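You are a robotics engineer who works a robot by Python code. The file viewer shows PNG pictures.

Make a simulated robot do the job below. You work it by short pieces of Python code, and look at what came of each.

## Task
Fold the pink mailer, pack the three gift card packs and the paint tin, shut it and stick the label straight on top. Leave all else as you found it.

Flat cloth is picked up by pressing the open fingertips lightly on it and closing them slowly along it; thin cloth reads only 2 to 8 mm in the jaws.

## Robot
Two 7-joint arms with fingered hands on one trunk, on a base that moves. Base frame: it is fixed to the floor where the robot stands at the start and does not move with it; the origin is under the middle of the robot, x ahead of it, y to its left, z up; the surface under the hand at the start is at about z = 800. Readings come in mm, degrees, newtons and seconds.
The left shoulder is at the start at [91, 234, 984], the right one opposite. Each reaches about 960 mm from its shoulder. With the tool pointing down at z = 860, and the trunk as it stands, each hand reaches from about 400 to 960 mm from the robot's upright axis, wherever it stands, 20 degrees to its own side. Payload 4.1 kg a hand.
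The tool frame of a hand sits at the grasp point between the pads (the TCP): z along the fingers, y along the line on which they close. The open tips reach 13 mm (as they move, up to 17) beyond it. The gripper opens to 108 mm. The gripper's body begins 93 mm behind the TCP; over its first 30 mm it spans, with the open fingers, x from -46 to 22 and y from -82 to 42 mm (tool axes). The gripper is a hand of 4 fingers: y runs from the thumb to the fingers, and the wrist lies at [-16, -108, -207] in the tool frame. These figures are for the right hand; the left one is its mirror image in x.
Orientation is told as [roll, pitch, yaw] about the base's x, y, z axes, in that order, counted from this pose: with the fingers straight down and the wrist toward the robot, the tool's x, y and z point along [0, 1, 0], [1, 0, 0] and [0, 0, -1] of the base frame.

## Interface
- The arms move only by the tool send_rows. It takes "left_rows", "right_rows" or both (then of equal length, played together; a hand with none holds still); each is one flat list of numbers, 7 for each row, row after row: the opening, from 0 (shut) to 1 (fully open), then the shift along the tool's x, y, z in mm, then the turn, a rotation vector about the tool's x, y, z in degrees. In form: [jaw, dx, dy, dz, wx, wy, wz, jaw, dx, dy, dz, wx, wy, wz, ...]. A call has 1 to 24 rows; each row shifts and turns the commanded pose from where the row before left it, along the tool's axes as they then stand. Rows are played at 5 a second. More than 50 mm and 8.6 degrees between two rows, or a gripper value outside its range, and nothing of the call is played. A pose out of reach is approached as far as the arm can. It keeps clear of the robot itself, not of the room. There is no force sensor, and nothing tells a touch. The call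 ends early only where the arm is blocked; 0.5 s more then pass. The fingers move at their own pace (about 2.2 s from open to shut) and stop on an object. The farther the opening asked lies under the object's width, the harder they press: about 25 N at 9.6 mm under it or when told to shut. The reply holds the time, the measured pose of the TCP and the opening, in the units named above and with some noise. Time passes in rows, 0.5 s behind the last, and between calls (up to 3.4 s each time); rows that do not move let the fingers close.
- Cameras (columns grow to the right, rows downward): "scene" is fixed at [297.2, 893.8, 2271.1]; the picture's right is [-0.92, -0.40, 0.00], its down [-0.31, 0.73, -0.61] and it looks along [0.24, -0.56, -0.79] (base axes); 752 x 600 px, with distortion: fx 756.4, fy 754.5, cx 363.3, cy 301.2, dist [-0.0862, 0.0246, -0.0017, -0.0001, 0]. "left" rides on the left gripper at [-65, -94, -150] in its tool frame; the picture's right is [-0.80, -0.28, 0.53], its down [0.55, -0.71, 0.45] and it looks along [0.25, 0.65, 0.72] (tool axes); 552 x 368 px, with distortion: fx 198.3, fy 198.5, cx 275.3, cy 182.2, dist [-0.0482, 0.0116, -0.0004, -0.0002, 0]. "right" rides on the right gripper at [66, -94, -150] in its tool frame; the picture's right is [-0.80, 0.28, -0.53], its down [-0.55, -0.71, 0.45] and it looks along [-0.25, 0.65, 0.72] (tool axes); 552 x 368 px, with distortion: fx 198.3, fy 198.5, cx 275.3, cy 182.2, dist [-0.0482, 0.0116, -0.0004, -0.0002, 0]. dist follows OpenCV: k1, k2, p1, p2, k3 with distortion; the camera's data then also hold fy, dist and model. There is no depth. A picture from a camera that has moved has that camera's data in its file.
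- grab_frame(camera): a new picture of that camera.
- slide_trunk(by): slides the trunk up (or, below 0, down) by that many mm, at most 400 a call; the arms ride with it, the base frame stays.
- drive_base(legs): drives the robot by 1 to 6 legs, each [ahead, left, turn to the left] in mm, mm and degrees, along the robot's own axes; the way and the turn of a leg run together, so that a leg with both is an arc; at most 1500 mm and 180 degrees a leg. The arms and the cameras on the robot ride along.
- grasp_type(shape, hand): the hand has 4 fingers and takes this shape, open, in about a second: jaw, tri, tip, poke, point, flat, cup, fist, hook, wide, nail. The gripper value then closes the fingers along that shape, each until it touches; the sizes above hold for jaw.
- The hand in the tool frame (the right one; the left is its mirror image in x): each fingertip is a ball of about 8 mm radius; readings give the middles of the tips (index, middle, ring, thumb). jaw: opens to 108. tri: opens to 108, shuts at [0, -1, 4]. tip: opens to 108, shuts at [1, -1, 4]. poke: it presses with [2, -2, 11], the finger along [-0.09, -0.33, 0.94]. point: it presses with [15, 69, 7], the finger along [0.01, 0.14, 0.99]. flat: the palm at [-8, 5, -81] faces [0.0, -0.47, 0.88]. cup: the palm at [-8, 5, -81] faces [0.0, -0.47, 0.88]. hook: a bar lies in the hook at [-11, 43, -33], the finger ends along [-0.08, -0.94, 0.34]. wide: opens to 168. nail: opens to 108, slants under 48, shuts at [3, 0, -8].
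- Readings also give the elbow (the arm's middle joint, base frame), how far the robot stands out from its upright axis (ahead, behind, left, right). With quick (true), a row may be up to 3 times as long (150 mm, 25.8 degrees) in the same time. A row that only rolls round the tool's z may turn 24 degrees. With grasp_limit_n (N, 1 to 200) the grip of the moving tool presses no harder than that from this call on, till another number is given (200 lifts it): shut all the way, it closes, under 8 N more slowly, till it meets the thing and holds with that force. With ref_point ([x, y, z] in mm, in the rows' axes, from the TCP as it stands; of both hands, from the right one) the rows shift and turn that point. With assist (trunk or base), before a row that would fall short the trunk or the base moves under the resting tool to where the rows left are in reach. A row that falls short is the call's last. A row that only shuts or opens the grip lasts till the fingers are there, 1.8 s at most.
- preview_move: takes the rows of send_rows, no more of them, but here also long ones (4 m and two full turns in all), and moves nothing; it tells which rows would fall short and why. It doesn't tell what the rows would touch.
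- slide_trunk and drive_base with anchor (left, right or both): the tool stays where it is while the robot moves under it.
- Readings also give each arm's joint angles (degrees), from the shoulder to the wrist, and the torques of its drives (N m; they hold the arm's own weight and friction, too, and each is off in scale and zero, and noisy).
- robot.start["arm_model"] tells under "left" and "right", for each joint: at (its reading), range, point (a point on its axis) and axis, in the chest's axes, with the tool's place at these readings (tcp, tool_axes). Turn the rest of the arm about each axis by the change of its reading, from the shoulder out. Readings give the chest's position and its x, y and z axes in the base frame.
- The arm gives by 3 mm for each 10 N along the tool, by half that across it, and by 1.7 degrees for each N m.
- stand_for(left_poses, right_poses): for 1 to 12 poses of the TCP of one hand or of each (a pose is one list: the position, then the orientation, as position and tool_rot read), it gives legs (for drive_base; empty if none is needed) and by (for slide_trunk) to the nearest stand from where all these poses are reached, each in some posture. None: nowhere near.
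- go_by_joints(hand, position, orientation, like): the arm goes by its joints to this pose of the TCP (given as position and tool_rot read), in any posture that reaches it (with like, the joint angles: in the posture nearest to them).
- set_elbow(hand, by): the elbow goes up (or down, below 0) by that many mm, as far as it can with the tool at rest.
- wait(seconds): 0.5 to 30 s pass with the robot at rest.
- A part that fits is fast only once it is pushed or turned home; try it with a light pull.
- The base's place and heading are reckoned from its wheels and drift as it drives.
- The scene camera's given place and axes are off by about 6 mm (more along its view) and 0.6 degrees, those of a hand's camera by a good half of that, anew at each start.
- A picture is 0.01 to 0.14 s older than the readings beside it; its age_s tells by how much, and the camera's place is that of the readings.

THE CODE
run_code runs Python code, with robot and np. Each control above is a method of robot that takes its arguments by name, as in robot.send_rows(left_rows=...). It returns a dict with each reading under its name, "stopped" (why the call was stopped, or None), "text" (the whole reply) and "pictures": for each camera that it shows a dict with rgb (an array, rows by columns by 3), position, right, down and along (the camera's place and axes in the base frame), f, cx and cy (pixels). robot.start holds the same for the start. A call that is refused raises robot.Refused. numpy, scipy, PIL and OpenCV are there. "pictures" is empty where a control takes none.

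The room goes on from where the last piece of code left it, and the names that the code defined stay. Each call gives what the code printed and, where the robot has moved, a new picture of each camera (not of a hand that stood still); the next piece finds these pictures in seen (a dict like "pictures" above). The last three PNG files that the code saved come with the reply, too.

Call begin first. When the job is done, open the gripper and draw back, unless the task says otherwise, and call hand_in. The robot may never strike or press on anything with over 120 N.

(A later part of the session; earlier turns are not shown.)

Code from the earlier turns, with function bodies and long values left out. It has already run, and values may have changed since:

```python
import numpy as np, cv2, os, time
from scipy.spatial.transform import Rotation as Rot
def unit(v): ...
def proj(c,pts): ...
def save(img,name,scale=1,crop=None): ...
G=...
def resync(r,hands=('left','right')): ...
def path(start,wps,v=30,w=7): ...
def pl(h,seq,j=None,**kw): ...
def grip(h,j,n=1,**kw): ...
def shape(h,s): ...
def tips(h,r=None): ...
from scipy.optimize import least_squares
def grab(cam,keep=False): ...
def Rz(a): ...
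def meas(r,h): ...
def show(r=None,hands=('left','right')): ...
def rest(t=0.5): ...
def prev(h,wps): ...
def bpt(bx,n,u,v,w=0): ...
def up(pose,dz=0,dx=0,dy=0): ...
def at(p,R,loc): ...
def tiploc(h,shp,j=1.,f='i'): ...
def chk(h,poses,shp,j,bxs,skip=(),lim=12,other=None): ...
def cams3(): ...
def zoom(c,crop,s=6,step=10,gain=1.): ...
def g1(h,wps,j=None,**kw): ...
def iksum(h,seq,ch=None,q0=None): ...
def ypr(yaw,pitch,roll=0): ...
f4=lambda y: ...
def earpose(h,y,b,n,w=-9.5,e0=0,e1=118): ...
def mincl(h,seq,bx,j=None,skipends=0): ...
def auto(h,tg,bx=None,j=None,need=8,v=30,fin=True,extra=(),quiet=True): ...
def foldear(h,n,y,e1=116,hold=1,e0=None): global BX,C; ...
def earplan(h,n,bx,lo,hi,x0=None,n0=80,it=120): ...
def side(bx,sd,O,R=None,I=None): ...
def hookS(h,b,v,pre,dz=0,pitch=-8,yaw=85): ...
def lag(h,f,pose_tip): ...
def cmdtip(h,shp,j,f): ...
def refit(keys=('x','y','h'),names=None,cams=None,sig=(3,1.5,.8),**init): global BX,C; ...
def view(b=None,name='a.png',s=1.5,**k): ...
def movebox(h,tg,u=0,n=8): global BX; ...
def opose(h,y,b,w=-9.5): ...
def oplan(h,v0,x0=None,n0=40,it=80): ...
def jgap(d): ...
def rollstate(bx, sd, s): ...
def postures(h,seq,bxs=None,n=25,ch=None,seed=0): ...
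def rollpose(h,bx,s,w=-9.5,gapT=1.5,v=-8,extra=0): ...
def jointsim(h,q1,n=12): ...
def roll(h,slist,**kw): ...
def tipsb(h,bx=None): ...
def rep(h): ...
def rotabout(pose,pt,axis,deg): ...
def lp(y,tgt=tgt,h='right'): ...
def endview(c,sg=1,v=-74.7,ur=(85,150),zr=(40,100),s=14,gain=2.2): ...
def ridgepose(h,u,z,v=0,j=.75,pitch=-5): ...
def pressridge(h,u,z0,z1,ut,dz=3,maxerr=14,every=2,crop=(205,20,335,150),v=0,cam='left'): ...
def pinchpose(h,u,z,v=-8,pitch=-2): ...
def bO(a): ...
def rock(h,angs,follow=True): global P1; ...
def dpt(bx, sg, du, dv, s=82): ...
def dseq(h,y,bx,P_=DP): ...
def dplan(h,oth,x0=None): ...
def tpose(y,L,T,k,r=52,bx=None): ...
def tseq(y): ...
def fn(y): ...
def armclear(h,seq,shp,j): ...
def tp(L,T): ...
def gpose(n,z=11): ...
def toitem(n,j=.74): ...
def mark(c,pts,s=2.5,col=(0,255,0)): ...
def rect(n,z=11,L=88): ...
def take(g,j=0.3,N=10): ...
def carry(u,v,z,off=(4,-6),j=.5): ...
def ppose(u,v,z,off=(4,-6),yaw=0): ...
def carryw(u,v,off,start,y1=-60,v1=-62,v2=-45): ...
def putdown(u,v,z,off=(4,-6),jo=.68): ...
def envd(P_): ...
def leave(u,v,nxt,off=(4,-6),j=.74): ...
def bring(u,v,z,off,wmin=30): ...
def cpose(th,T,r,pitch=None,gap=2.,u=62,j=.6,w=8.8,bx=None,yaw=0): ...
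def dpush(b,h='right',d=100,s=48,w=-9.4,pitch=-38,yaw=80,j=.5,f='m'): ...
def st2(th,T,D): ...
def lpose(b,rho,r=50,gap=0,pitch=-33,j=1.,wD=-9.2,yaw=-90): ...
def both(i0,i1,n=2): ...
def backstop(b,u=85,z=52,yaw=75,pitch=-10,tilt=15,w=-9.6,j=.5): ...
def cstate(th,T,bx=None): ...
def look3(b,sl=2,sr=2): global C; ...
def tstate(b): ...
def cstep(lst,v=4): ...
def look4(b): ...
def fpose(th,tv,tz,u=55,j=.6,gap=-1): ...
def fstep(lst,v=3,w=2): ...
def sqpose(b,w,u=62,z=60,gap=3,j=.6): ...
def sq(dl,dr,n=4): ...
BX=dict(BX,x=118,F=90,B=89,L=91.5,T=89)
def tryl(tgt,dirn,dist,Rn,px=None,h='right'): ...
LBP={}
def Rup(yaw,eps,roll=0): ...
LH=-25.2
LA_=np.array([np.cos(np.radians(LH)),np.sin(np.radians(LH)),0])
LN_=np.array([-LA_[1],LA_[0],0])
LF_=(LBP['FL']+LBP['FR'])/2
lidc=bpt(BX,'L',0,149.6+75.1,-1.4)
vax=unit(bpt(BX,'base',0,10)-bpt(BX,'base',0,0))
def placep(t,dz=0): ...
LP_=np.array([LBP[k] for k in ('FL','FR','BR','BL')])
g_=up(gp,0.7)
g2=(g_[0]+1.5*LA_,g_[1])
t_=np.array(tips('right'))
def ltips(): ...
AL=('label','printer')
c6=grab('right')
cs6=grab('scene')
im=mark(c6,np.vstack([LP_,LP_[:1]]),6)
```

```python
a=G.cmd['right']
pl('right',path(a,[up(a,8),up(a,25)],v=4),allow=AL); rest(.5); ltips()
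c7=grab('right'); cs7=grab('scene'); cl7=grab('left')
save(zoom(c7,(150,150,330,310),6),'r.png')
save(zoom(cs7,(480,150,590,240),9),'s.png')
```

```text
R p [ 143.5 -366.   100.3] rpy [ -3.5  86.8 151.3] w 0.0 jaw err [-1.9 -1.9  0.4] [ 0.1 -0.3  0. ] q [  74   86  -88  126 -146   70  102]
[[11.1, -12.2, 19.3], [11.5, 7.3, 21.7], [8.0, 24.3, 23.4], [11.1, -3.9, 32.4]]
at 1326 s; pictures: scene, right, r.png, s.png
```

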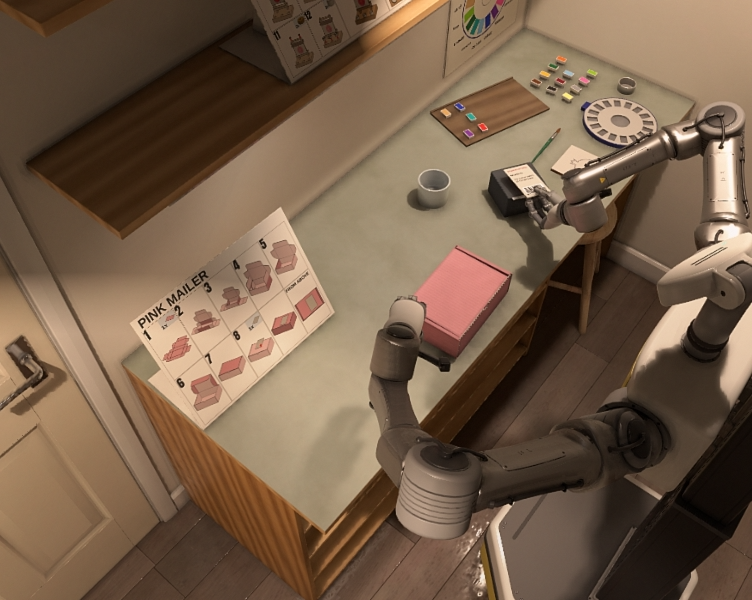

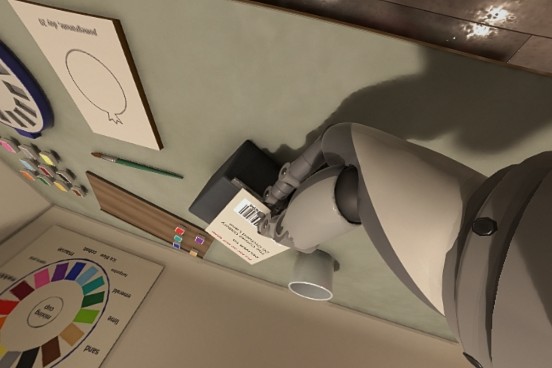

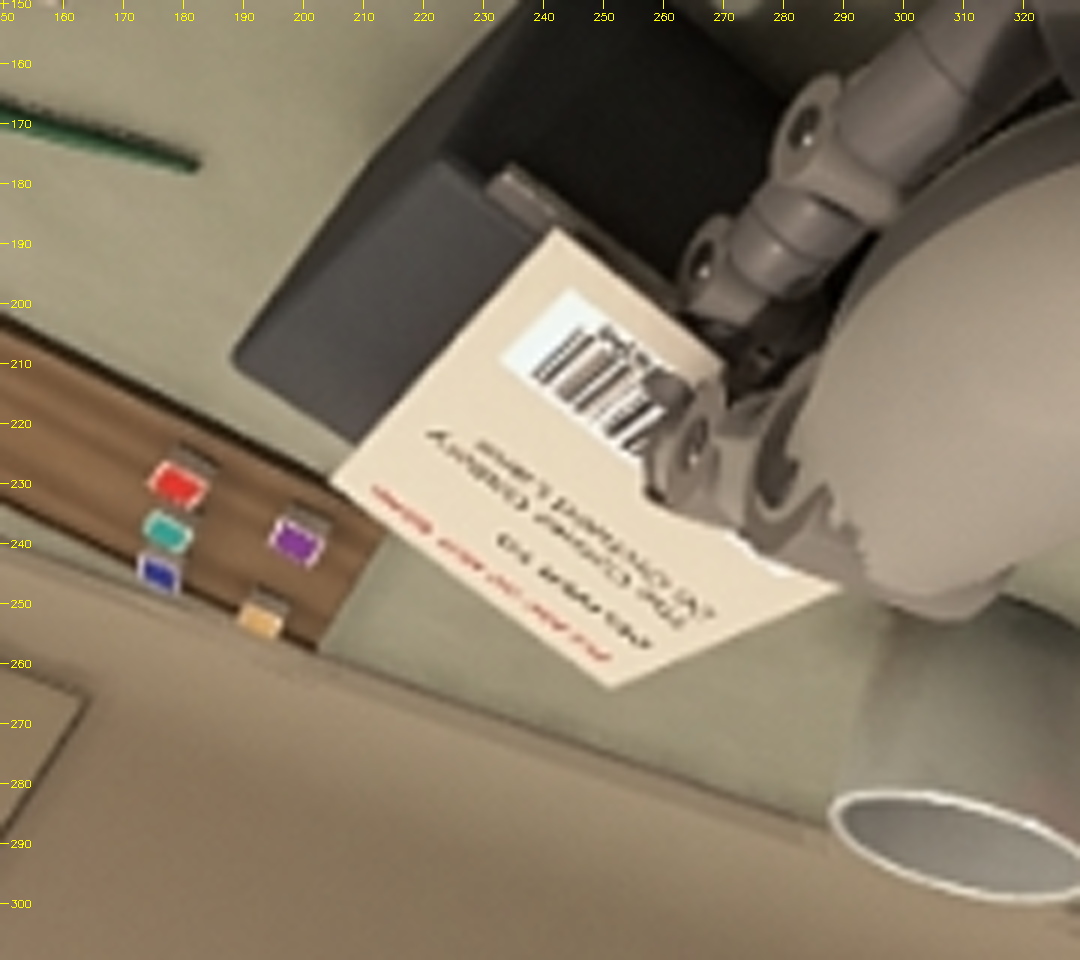

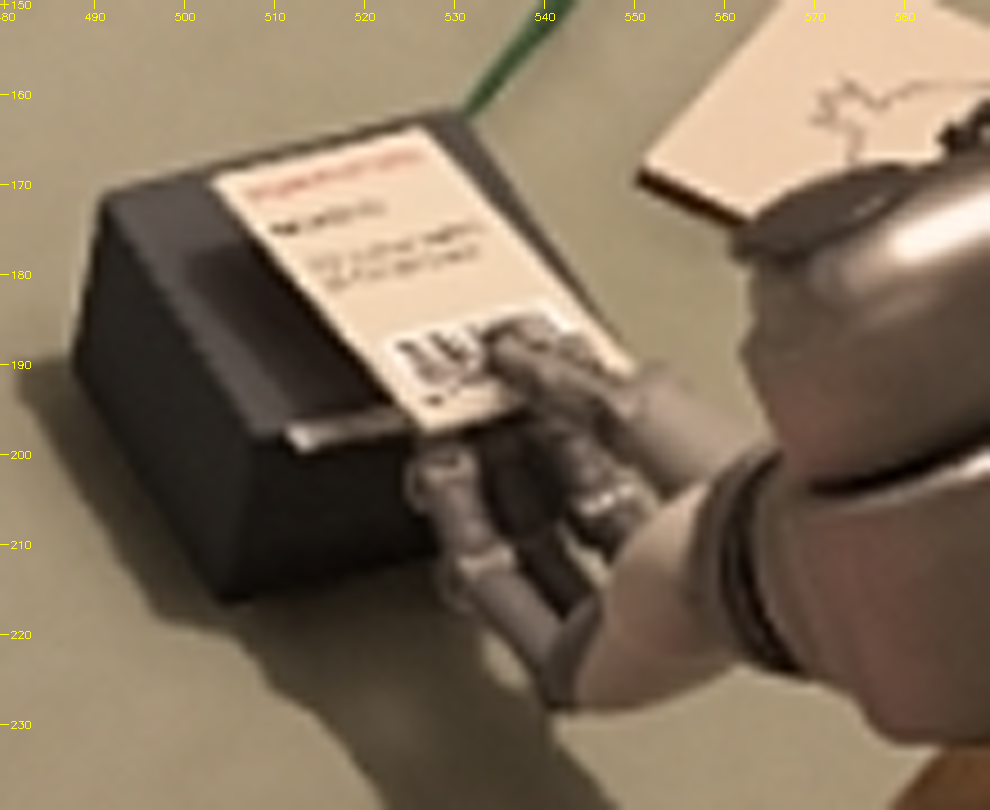

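```python
_envd1=envd
def envd(P_):
    d=_envd1(P_); d.pop('label',None); return d
LW,LLn=76.3,114.3
# label frame: x along (front->back), y left, z up; origin centre
LCN={'FL':np.array([-LLn/2,LW/2,0]),'FR':np.array([-LLn/2,-LW/2,0]),'BR':np.array([LLn/2,-LW/2,0]),'BL':np.array([LLn/2,LW/2,0])}
def lab_w(lp): return {k:lp[0]+lp[1]@v for k,v in LCN.items()}
def fitlabel(obs,lp0,wts=None,prior=(20,20)):
    # obs: (cam,'FR',uv) or (cam,('FL','BL'),uv)
    def mk(x): return (lp0[0]+x[:3],lp0[1]@Rot.from_rotvec(np.radians(x[3:])).as_matrix())
    def rs(x):
        W_=lab_w(mk(x)); r=[]
        for c,k,uv in obs:
            if isinstance(k,str): r+=list(proj(c,[W_[k]])[0]-uv)
            else:
                pts=proj(c,[W_[k[0]]+(W_[k[1]]-W_[k[0]])*t for t in np.linspace(0,1,41)]); i=min(np.argmin(np.linalg.norm(pts-uv,axis=1)),39)
                d=unit(pts[i+1]-pts[i]); e=np.array(uv)-pts[i]; r.append(d[0]*e[1]-d[1]*e[0])
        return np.r_[r,x[:3]/prior[0],x[3:]/prior[1]]
    s=least_squares(rs,np.zeros(6)); print('res',np.round(s.fun[:-6],1)); return mk(s.x)
def lab_desc(lp):
    R=lp[1]; return 'c %s yaw %.1f down %.1f leftup %.1f'%(np.round(lp[0],1),np.degrees(np.arctan2(R[1,0],R[0,0])),-np.degrees(np.arcsin(R[2,0])),np.degrees(np.arcsin(R[2,1])))
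lp0=(np.mean(list(LBP.values()),0)+[0,0,26],Rz(LH))
lp=fitlabel([(c7,'FR',(242,187.3)),(c7,'BR',(204.3,229.6)),(c7,'BL',(251.2,264.2)),(c7,('FL','BL'),(290,247.6)),(c7,('FL','FR'),(270,209.5))],lp0)
print(lab_desc(lp))
T_=meas(G.last,'right')
INH=(T_[1].T@(lp[0]-T_[0]),T_[1].T@lp[1]); print(np.round(INH[0],1))
print('tips in label',np.round((np.array(tips('right'))-lp[0])@lp[1],1).tolist())
def lab_target(t,dz):
    tt=np.radians(t); R=Rz(BX['h'])@Rot.from_rotvec([0,tt,0]).as_matrix()
    far=lidc+vax*LLn/2+[0,0,dz]; return (far-R[:,0]*LLn/2,R)
def hand_for(lp): R=lp[1]@INH[1].T; return (lp[0]-R@INH[0],R)
for t in (13,15,17,19,21): print(t,chk('right',[hand_for(lab_target(t,0))],'jaw',0.,BX,lim=15))
a=G.cmd['right']; tg=hand_for(lab_target(18,45))
wps=[up(a,45,dx=-15),up(tg,15),tg]
s=path(a,wps,v=18,w=4); print(iksum('right',s),mincl('right',s,BX),armclear('right',s[::4],'jaw',0),prev('right',wps))
```

```text
res [ 0.1 -0.1 -0.1  0.   0.1  0.  -0.1  0.1]
c [ 184.8 -386.7  100.5] yaw -24.4 down 0.1 leftup 7.8
[ 0.7 -2.9 46.4]
tips in label [[-43.3, -8.8, -5.6], [-42.6, 10.9, -5.9], [-45.8, 28.0, -6.5], [-43.1, 1.2, 6.2]]
13 {'F': (-6.5, 'm', 0), 'L': (-2.4, 'm', 0), 'T': (-2.4, 'm', 0)}
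15 {'F': (-2.9, 'm', 0), 'L': (2.0, 'm', 0), 'T': (2.0, 'm', 0)}
17 {'F': (1.6, 'm', 0), 'L': (6.6, 'm', 0), 'T': (6.6, 'm', 0)}
19 {'F': (6.0, 'm', 0), 'L': (11.2, 'm', 0), 'T': (11.2, 'm', 0)}
21 {'F': (10.6, 'm', 0)}
('ikerr 0 margin 10', [64, 87, -73, 126, -143, 73, 95], [107, 43, -96, 124, -110, 77, 101]) (24.3, 'printer', 'iT', 0) [435, 413, 365, 318, 271, 222, 183] every row is in reach
at 1326 s; pictures: scene
```

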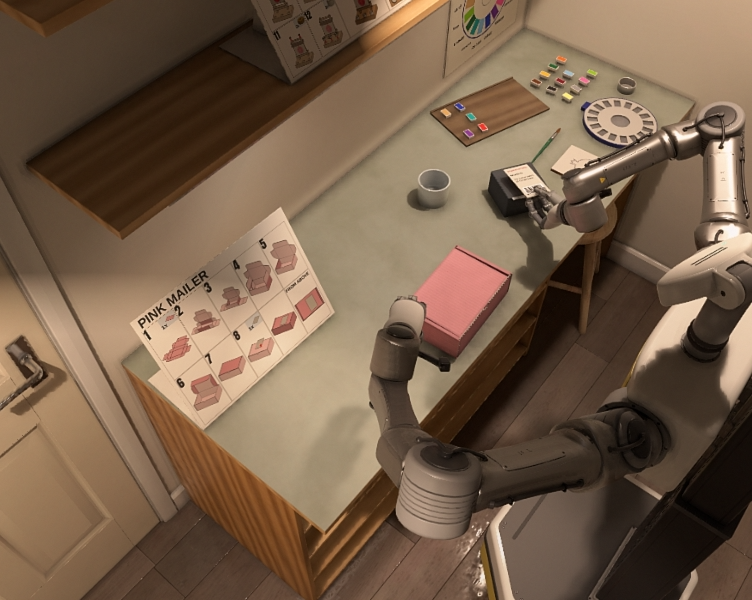

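```python
tg=hand_for(lab_target(20,40))
g1('right',[up(a,45,dx=-15),up(tg,15),tg],v=18,w=4)
C=cams3()
T_=meas(G.last,'right'); lp=(T_[0]+T_[1]@INH[0],T_[1]@INH[1]); print(lab_desc(lp))
def lidpts(b): return np.array([bpt(b,'L',u,149.6+d,-1.4) for u,d in ((-107.2,0),(107.2,0),(107.2,150.2),(-107.2,150.2))])
def mk2(c,lp,crop,s,b=None):
    im=cv2.resize(c['rgb'],None,fx=s,fy=s,interpolation=cv2.INTER_CUBIC)
    for pts,col in ((np.array(list(lab_w(lp).values())),(0,255,0)),(lidpts(b or BX),(0,200,255))):
        d=np.vstack([pts[i]+(pts[(i+1)%4]-pts[i])*t for i in range(4) for t in np.linspace(0,1,8)])
        cv2.polylines(im,[((proj(c,d)+.5)*s-.5).round().astype(np.int32)],True,col,1)
    return im[int(crop[1]*s):int(crop[3]*s),int(crop[0]*s):int(crop[2]*s)]
save(mk2(C[0],lp,(390,220,560,380),6),'s.png'); save(mk2(C[1],lp,(220,40,480,280),4),'l.png'); save(mk2(C[2],lp,(60,60,400,368),3.5),'r.png')
```

```text
R p [ 83.8   3.9 149.5] rpy [  17.4   65.6 -157.9] w 0.0 jaw err [0. 0. 0.] [0. 0. 0.] q [  92   44  -79  124 -113   91   93]
c [127.5   6.  133.9] yaw 4.5 down 20.2 leftup 0.3
at 1334 s; pictures: scene, right, s.png, l.png, r.png
```

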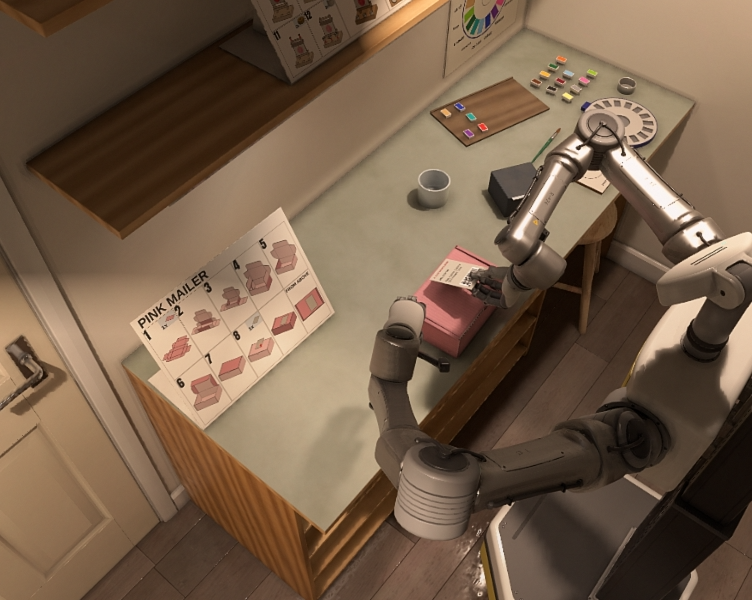

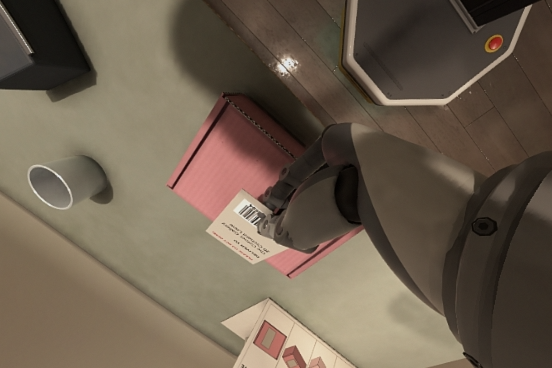

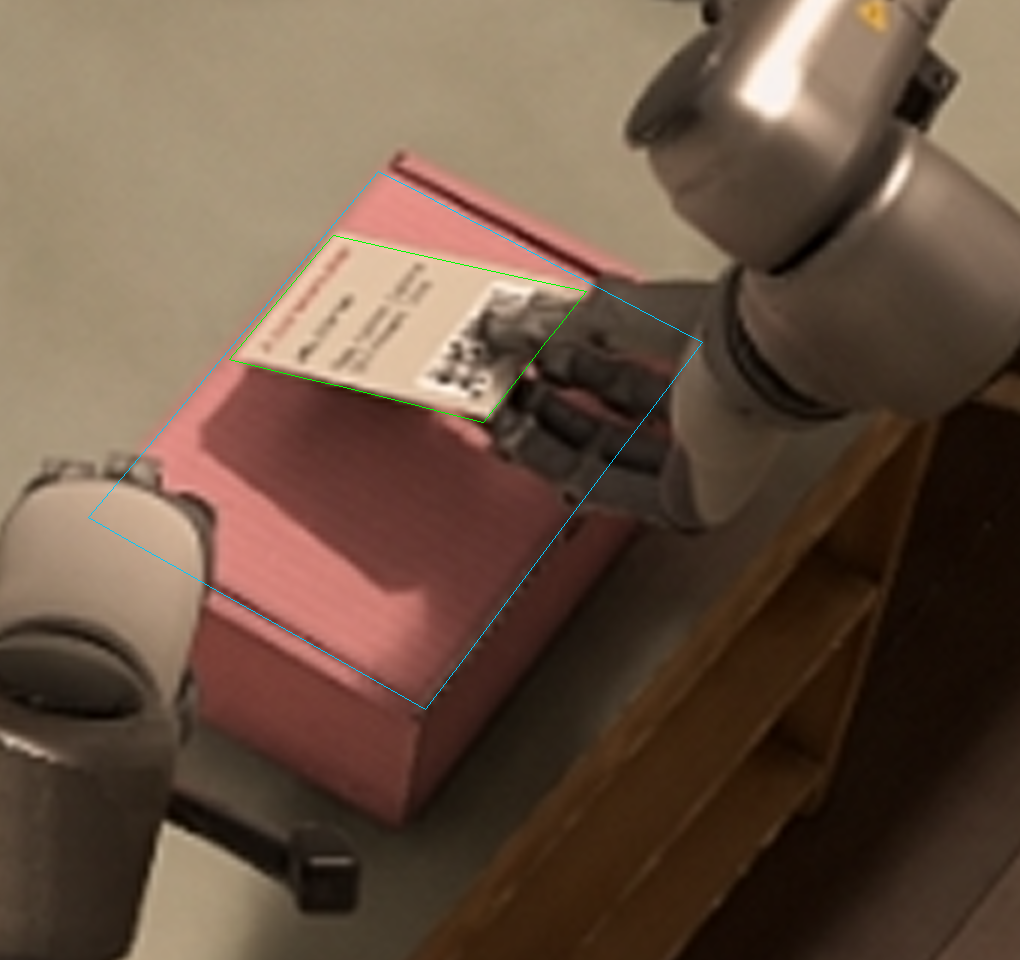

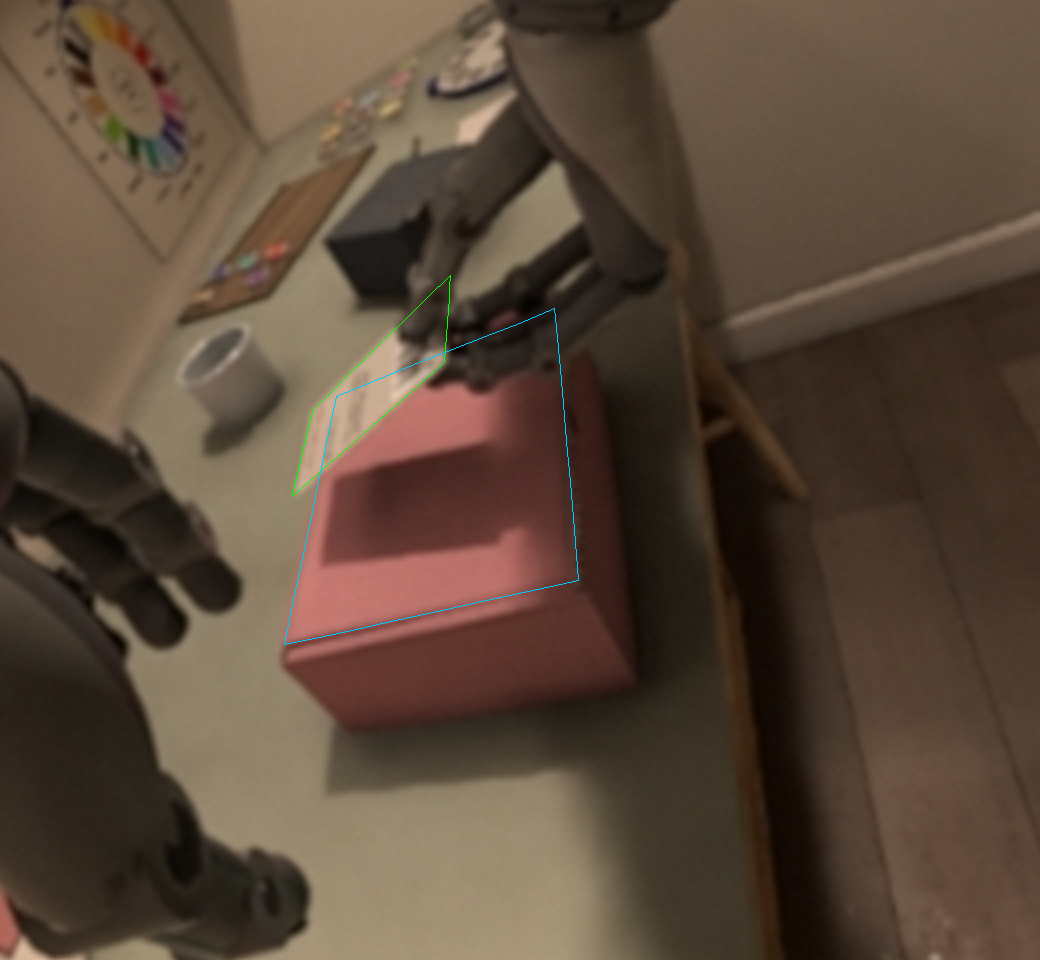

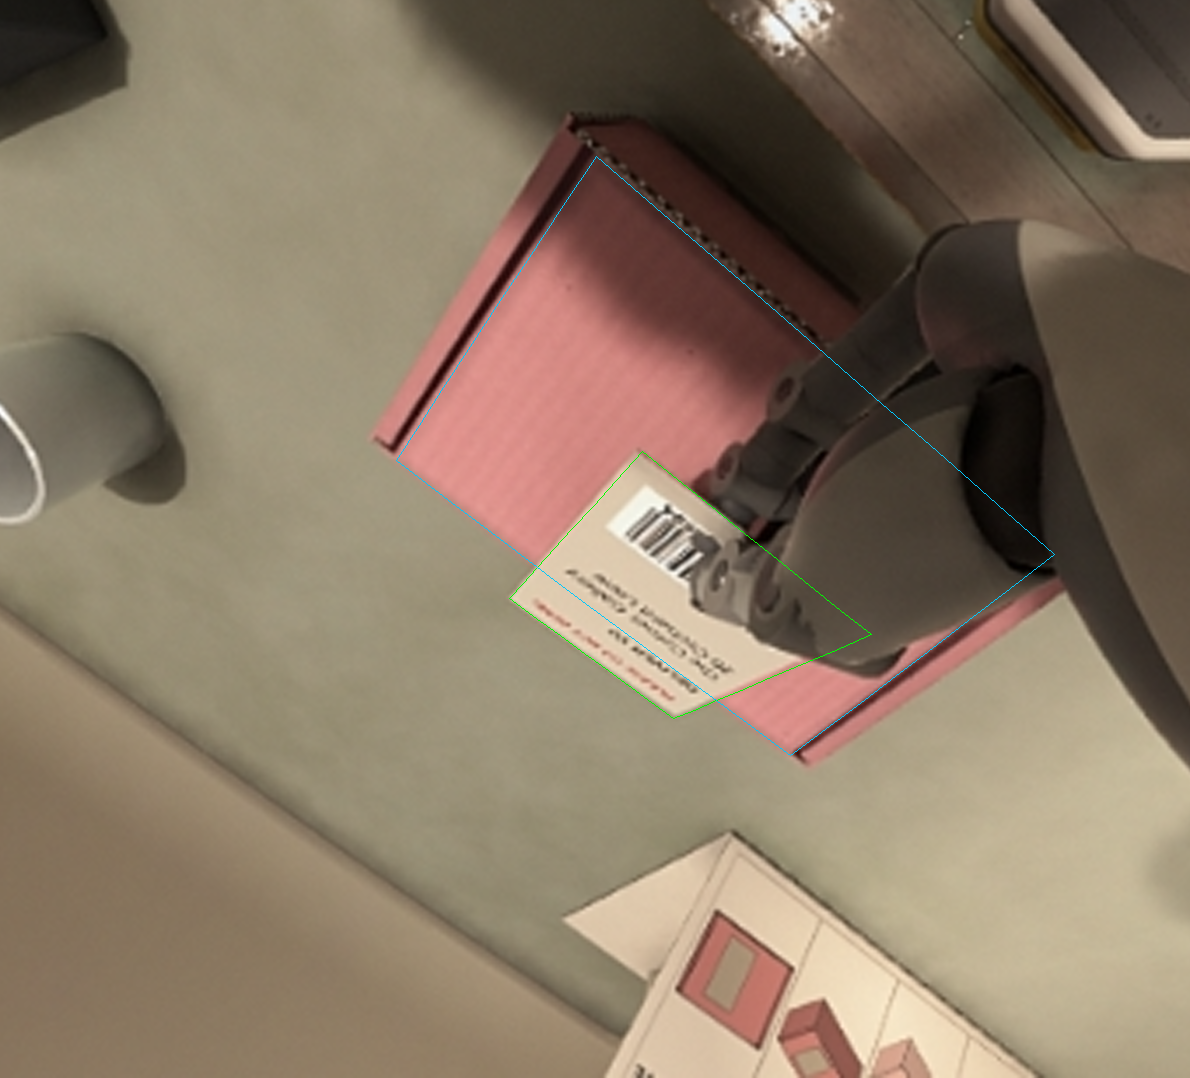

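```python
shape('left','point')
def lfinger(pt,pitch=-8,yaw=-90): return at(pt,ypr(BX['h']+yaw,pitch),tiploc('left','point',G.jaw['left'],'i'))
print(G.jaw['left'],tiploc('left','point',G.jaw['left'],'i'),np.round((np.array(tips('left'))-meas(G.last,'left')[0])@meas(G.last,'left')[1],1))
lt=lab_target(20,0); ptp=lt[0]+lt[1]@np.array([LLn/2-10,0,8.])
lf=lfinger(ptp); hf=hand_for(lt)
print(np.round(ptp,1),chk('left',[lf],'point',G.jaw['left'],BX,lim=60,other=[('right',hf,'jaw',0.)]))
tg=hand_for(lab_target(20,10))
g1('right',[tg],v=8)
lf0=up(lf,35,dy=45)
print(iksum('left',path(G.cmd['left'],[lf0,lf])),armclear('left',[lf0,lf],'point',G.jaw['left']))
g1('left',[up(lf0,40,dy=20),lf0])
C=cams3()
T_=meas(G.last,'right'); lp=(T_[0]+T_[1]@INH[0],T_[1]@INH[1]); print(lab_desc(lp))
save(zoom(C[0],(400,230,530,370),7,gain=1.3),'s.png'); save(zoom(C[1],(220,130,480,368),4.5,gain=1.4),'l.png'); save(zoom(C[2],(130,60,400,310),4.5,gain=1.4),'r.png')
```

```text
1.0 [-15.3  67.8   0. ] [[-14.2  71.   -1.9]
 [ 11.2  -8.5 -55.6]
 [ 27.5 -12.  -60.8]
 [-10.9  35.6 -29.8]]
[174.1   8.9  83.6] {'L': (1.9, 'iT', 0), 'B': (17.7, 'iT', 0), 'Dl': (41.9, 't', 0), 'Rl': (42.6, 't', 0), 'Il': (42.6, 't', 0), 'Ol': (45.5, 't', 0), 'EBl': (47.0, 't', 0)}
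R p [ 83.6   3.9 117.7] rpy [  18.5   66.1 -156.6] w 0.0 jaw err [0. 0. 0.] [0. 0. 0.] q [  90   42  -81  124 -118   90   94]
('ikerr 0 margin 28', [99, 84, -108, 116, -38, 23, 129], [84, 46, -96, 81, -38, 38, 114]) [81, 71]
L p [182.6 123.3 109. ] rpy [ -0.3  -7.7 -85.3] w 0.0 point err [0. 0. 0.] [0. 0. 0.] q [ 104   50 -125   92    2   31   85]
c [128.8   5.2 103.4] yaw 4.7 down 19.6 leftup 0.1
at 1342 s; pictures: scene, right, left, s.png, l.png, r.png
```

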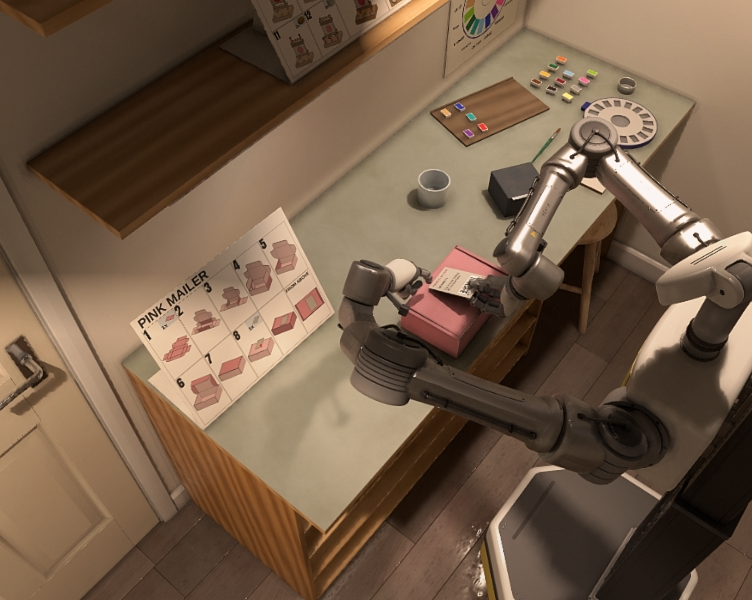

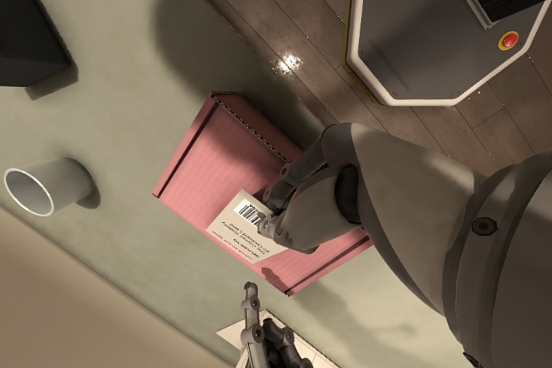

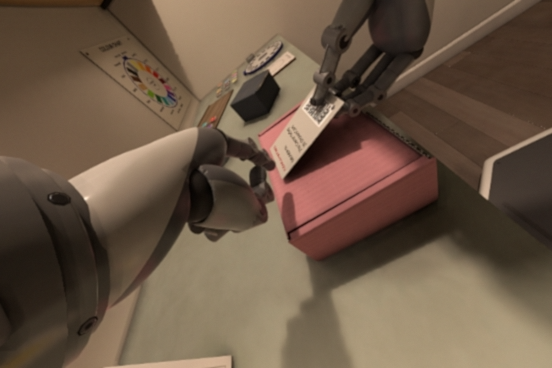

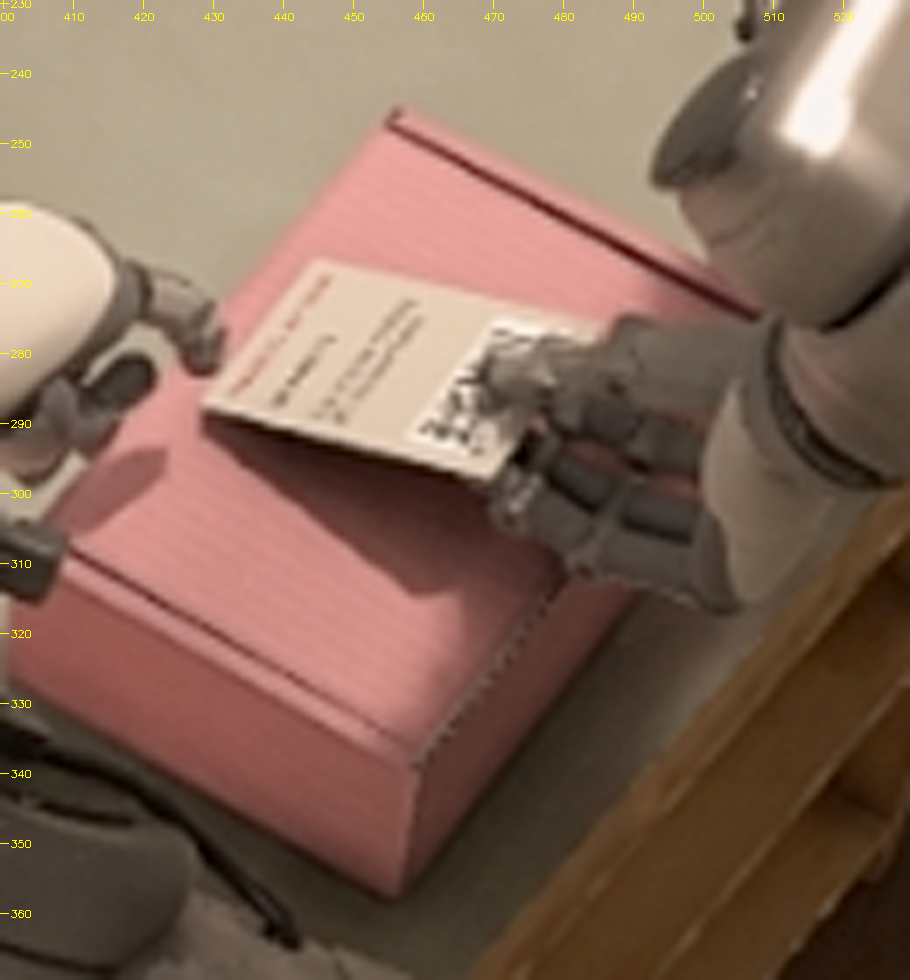

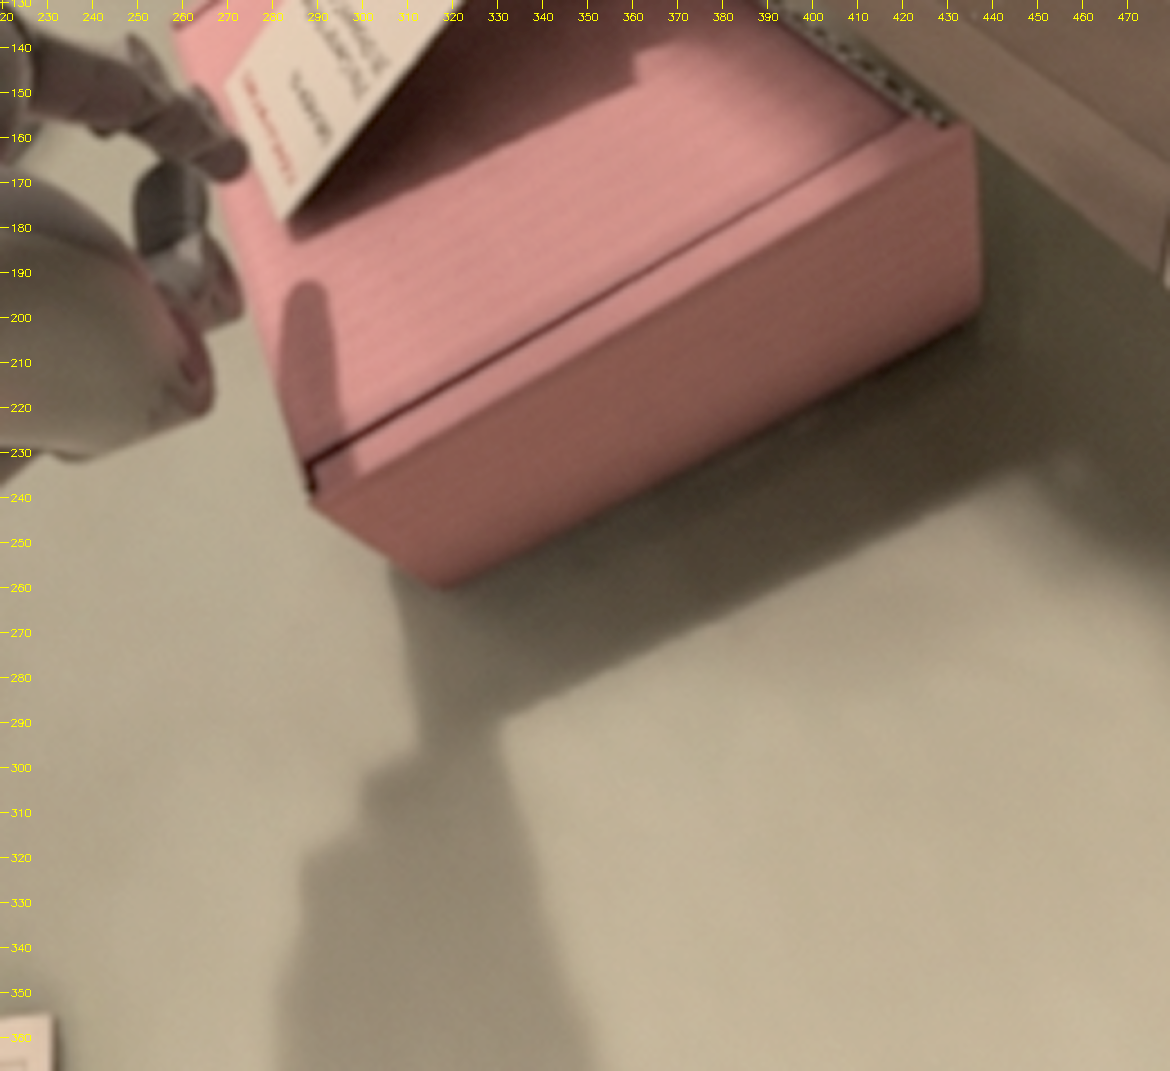

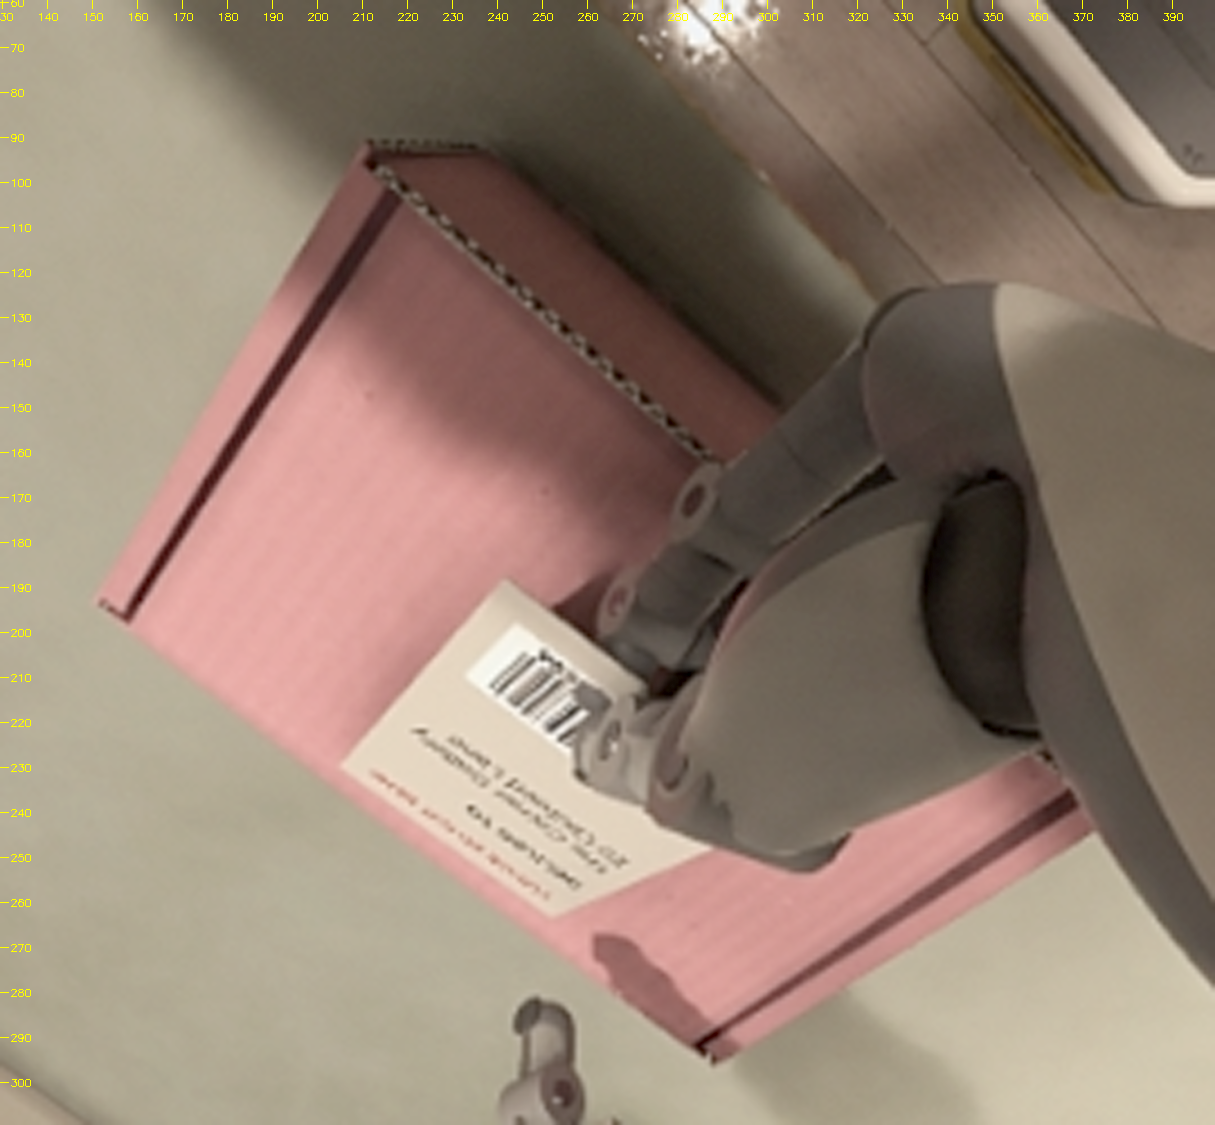

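```python
def boxfit(obs,b0,freez=True):
    # obs: (cam,(u,v,z),uv) or (cam,((u,v,z),(u,v,z)),uv)
    def W(x,p): return np.r_[x[:2],0]+Rz(x[2])@np.array([p[1],-p[0],0])+[0,0,p[2]+x[3]]
    def rs(x):
        r=[]
        for c,k,uv in obs:
            if np.ndim(k)==1: r+=list(proj(c,[W(x,k)])[0]-uv)
            else:
                A,B_=W(x,k[0]),W(x,k[1]); pts=proj(c,[A+(B_-A)*t for t in np.linspace(0,1,41)]); i=min(np.argmin(np.linalg.norm(pts-uv,axis=1)),39)
                d=unit(pts[i+1]-pts[i]); e=np.array(uv)-pts[i]; r.append(d[0]*e[1]-d[1]*e[0])
        return np.r_[r,x[3]/(3 if freez else .01)]
    s=least_squares(rs,[b0['x'],b0['y'],b0['h'],0]); print('box',np.round(s.x,1),'res',np.round(s.fun,1)); return s.x
zt=75.
GR=((109.4,-76,zt-.5),(109.4,76,zt-.5)); GL=((-109.4,-76,zt-.5),(-109.4,76,zt-.5)); OR_=((119.5,-78,zt),(119.5,78,zt)); OL=((-119.5,-78,zt),(-119.5,78,zt))
BE=((-110,78,zt-.5),(110,78,zt-.5)); FE=((-110,-76.9,zt-1.2),(110,-76.9,zt-1.2))
cR,cL=C[2],C[1]
obR=[(cR,GR,(158.3,196)),(cR,GR,(216,103)),(cR,GL,(287,290.7)),(cR,GL,(367,237.5)),(cR,OR_,(151.5,192)),(cR,OR_,(209.5,93)),(cR,OL,(290.5,295.5)),(cR,OL,(372,245.3)),(cR,BE,(160,200)),(cR,BE,(283,291)),(cR,FE,(216,99.5)),(cR,FE,(287,160.5)),(cR,FE,(362,228.5))]
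xr=boxfit(obR,BX)
obL=[(cL,GL,(289,232.3)),(cL,GL,(420,156)),(cL,OL,(290,241)),(cL,OL,(433,159.5)),(cL,BE,(258.7,140)),(cL,BE,(287,231)),(cL,FE,(428,156)),(cL,FE,(393,132)),(cL,(-119.5,78,-1),(317.5,260.5)),(cL,(-119.5,-78,-1),(437.5,198))]
xl=boxfit(obL,BX)
lr=fitlabel([(cR,'FR',(241.7,188)),(cR,'BR',(204.8,229.7)),(cR,'BL',(252.5,263.2)),(cR,('FL','BL'),(287,249.7)),(cR,('FL','FR'),(262,204.3))],lp); print(lab_desc(lr))
save(zoom(cL,(255,75,365,190),9,gain=1.4),'l.png')
def relfar(lp,x):
    W_=lab_w(lp); R=Rz(x[2]); o_={}
    for k,p in W_.items(): d=R.T@(p-np.r_[x[:2],0]); o_[k]=(round(-d[1],1),round(d[0],1),round(p[2]-x[3],1))
    print({k:tuple(map(float,v)) for k,v in o_.items()},'yaw',round(np.degrees(np.arctan2(lp[1][1,0],lp[1][0,0]))-x[2],1))
relfar(lr,xr)
```

```text
box [122.1   5.3   4.2  -1. ] res [ 0.5  0.2 -0.7  0.7  0.1  0.1 -0.5 -0.9  1.2  1.4 -0.6  0.2 -1.1 -0.3]
box [122.1   3.5   3.9  -2.6] res [ 0.1 -0.4 -0.2 -0.7 -0.6  0.7 -0.1 -1.3  1.3  0.8 -1.   1.6 -0.9]
res [-0.1  0.2 -0.1 -0.2  0.1  0.2 -0.1 -0.2]
c [125.4   5.7 104.2] yaw 4.9 down 20.7 leftup -0.8
{'FL': (-37.7, -50.8, 124.9), 'FR': (38.6, -49.5, 125.9), 'BR': (37.3, 57.4, 85.5), 'BL': (-38.9, 56.1, 84.5)} yaw 0.7
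at 1342 s; pictures: l.png
```

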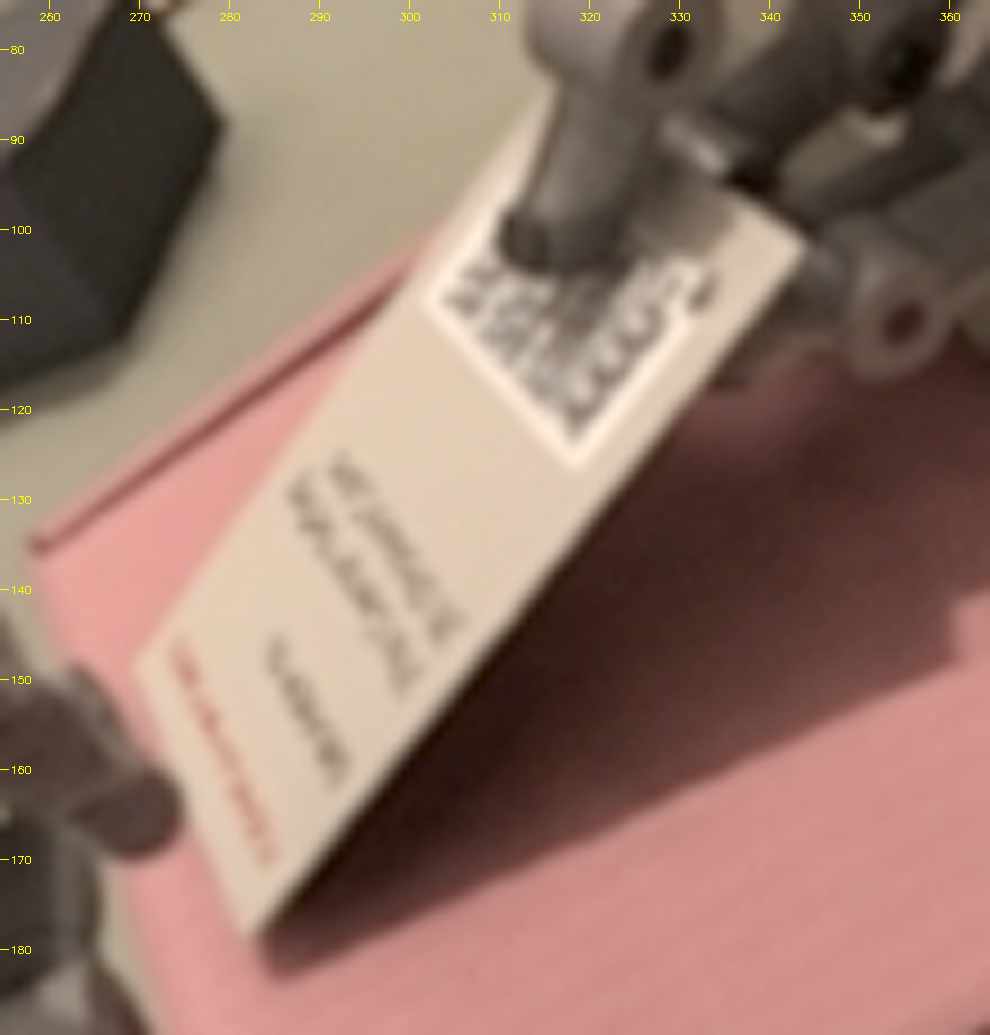

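```python
ll=fitlabel([(cL,'FL',(344.3,101.7)),(cL,'BL',(282.3,179.3)),(cL,'BR',(268.8,149)),(cL,('FR','BR'),(312,89)),(cL,('FL','FR'),(337,96.3))],lr,prior=(10,2)); print(lab_desc(ll))
relfar(ll,xl)
lj=fitlabel([(cR,'FR',(241.7,188)),(cR,'BR',(204.8,229.7)),(cR,'BL',(252.5,263.2)),(cR,('FL','BL'),(287,249.7)),(cR,('FL','FR'),(262,204.3)),(cL,'FL',(344.3,101.7)),(cL,'BL',(282.3,179.3)),(cL,'BR',(268.8,149)),(cL,('FR','BR'),(312,89))],lr); print(lab_desc(lj))
xj=boxfit(obR+obL,BX); relfar(lj,xj)
```

```text
res [ 0.2 -0.1 -0.3  0.1  0.5 -0.1 -0.3  0.2]
c [128.1   6.2 102.7] yaw 5.5 down 20.0 leftup -0.7
{'FL': (-38.9, -48.8, 124.4), 'FR': (37.4, -46.3, 125.2), 'BR': (34.3, 61.1, 86.1), 'BL': (-41.9, 58.6, 85.3)} yaw 1.6
res [-0.3  0.4  0.   0.2 -0.5  0.6 -0.6  0.2  0.5  0.  -0.1 -0.   1.2 -0.2  0.3]
c [127.6   6.2 102.3] yaw 5.1 down 20.2 leftup -0.3
box [122.4   4.9   4.   -1.1] res [-0.  -0.  -1.1  0.4 -0.4 -0.1 -0.9 -1.2  1.1  1.6 -0.8  0.3 -0.7  0.5 -0.2  0.3 -0.5 -0.   1.4 -0.7 -1.7  1.1  1.6 -0.4  1.7 -0.4]
{'FL': (-38.1, -49.1, 122.9), 'FR': (38.2, -47.6, 123.3), 'BR': (36.2, 59.7, 83.8), 'BL': (-40.1, 58.1, 83.4)} yaw 1.1
at 1342 s; pictures: none, as the robot has not moved
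```

```python
BX=dict(BX,x=122.3,y=5.0,h=4.1,F=90,B=90,L=91,T=89)
vax=unit(bpt(BX,'base',0,10)-bpt(BX,'base',0,0)); vax[2]=0; uax=np.array([vax[1],-vax[0],0])
T_=meas(G.last,'right'); resync(G.last,['right'])
INH=(T_[1].T@(lj[0]-T_[0]),T_[1].T@lj[1])
far=lj[0]+lj[1][:,0]*LLn/2
Rr_=Rz(-1.0); tg=(far+Rr_@(T_[0]-far)+uax*1.5-vax*.6+[0,0,-7],Rr_@T_[1])
pl('right',path(G.cmd['right'],[tg],v=2,w=.5)); rest(.5)
def curlab():
    T_=meas(G.last,'right'); return (T_[0]+T_[1]@INH[0],T_[1]@INH[1])
relfar(curlab(),xj)
C=cams3()
def lidview(c,s=4,z=73.5,ur=(-130,130),vr=(-90,90),lab=True):
    us=np.arange(ur[0],ur[1],1/s); vs=np.arange(vr[1],vr[0],-1/s); U,V=np.meshgrid(us,vs)
    P_=np.array([BX['x'],BX['y'],z])+U[...,None]*uax+V[...,None]*vax
    uv=proj(c,P_.reshape(-1,3)).reshape(U.shape+(2,)).astype(np.float32)
    im=cv2.remap(c['rgb'],uv[...,0],uv[...,1],cv2.INTER_CUBIC); im=(255*(im/255.)**(1/1.3)).astype(np.uint8)
    q=lambda u,v:(int(round((u-ur[0])*s)),int(round((vr[1]-v)*s)))
    if lab:
        for su in (-1,1):
            for sv in (-1,1):
                u,v=su*LW/2,1+sv*LLn/2; cv2.line(im,q(u,v),q(u+su*8,v),(0,255,0),1); cv2.line(im,q(u,v),q(u,v+sv*8),(0,255,0),1)
                u,v=su*119.5,sv*78; cv2.line(im,q(u,v),q(u-su*12,v),(0,200,255),1); cv2.line(im,q(u,v),q(u,v-sv*12),(0,200,255),1)
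    return im
save(lidview(C[1]),'l.png'); save(lidview(C[2]),'r.png'); save(zoom(C[1],(255,75,365,190),8,gain=1.4),'s.png')
```

```text
R p [ 84.3   3.9 110.1] rpy [  18.4   66.1 -157.6] w 0.0 jaw err [ 0.   0.7 -1.4] [-0.   0.   0.1] q [  89   41  -81  124 -119   91   95]
{'FL': (-39.2, -49.2, 114.5), 'FR': (37.1, -48.8, 114.9), 'BR': (36.8, 58.5, 75.4), 'BL': (-39.5, 58.1, 75.0)} yaw 0.2
at 1344 s; pictures: scene, right, l.png, r.png, s.png
```

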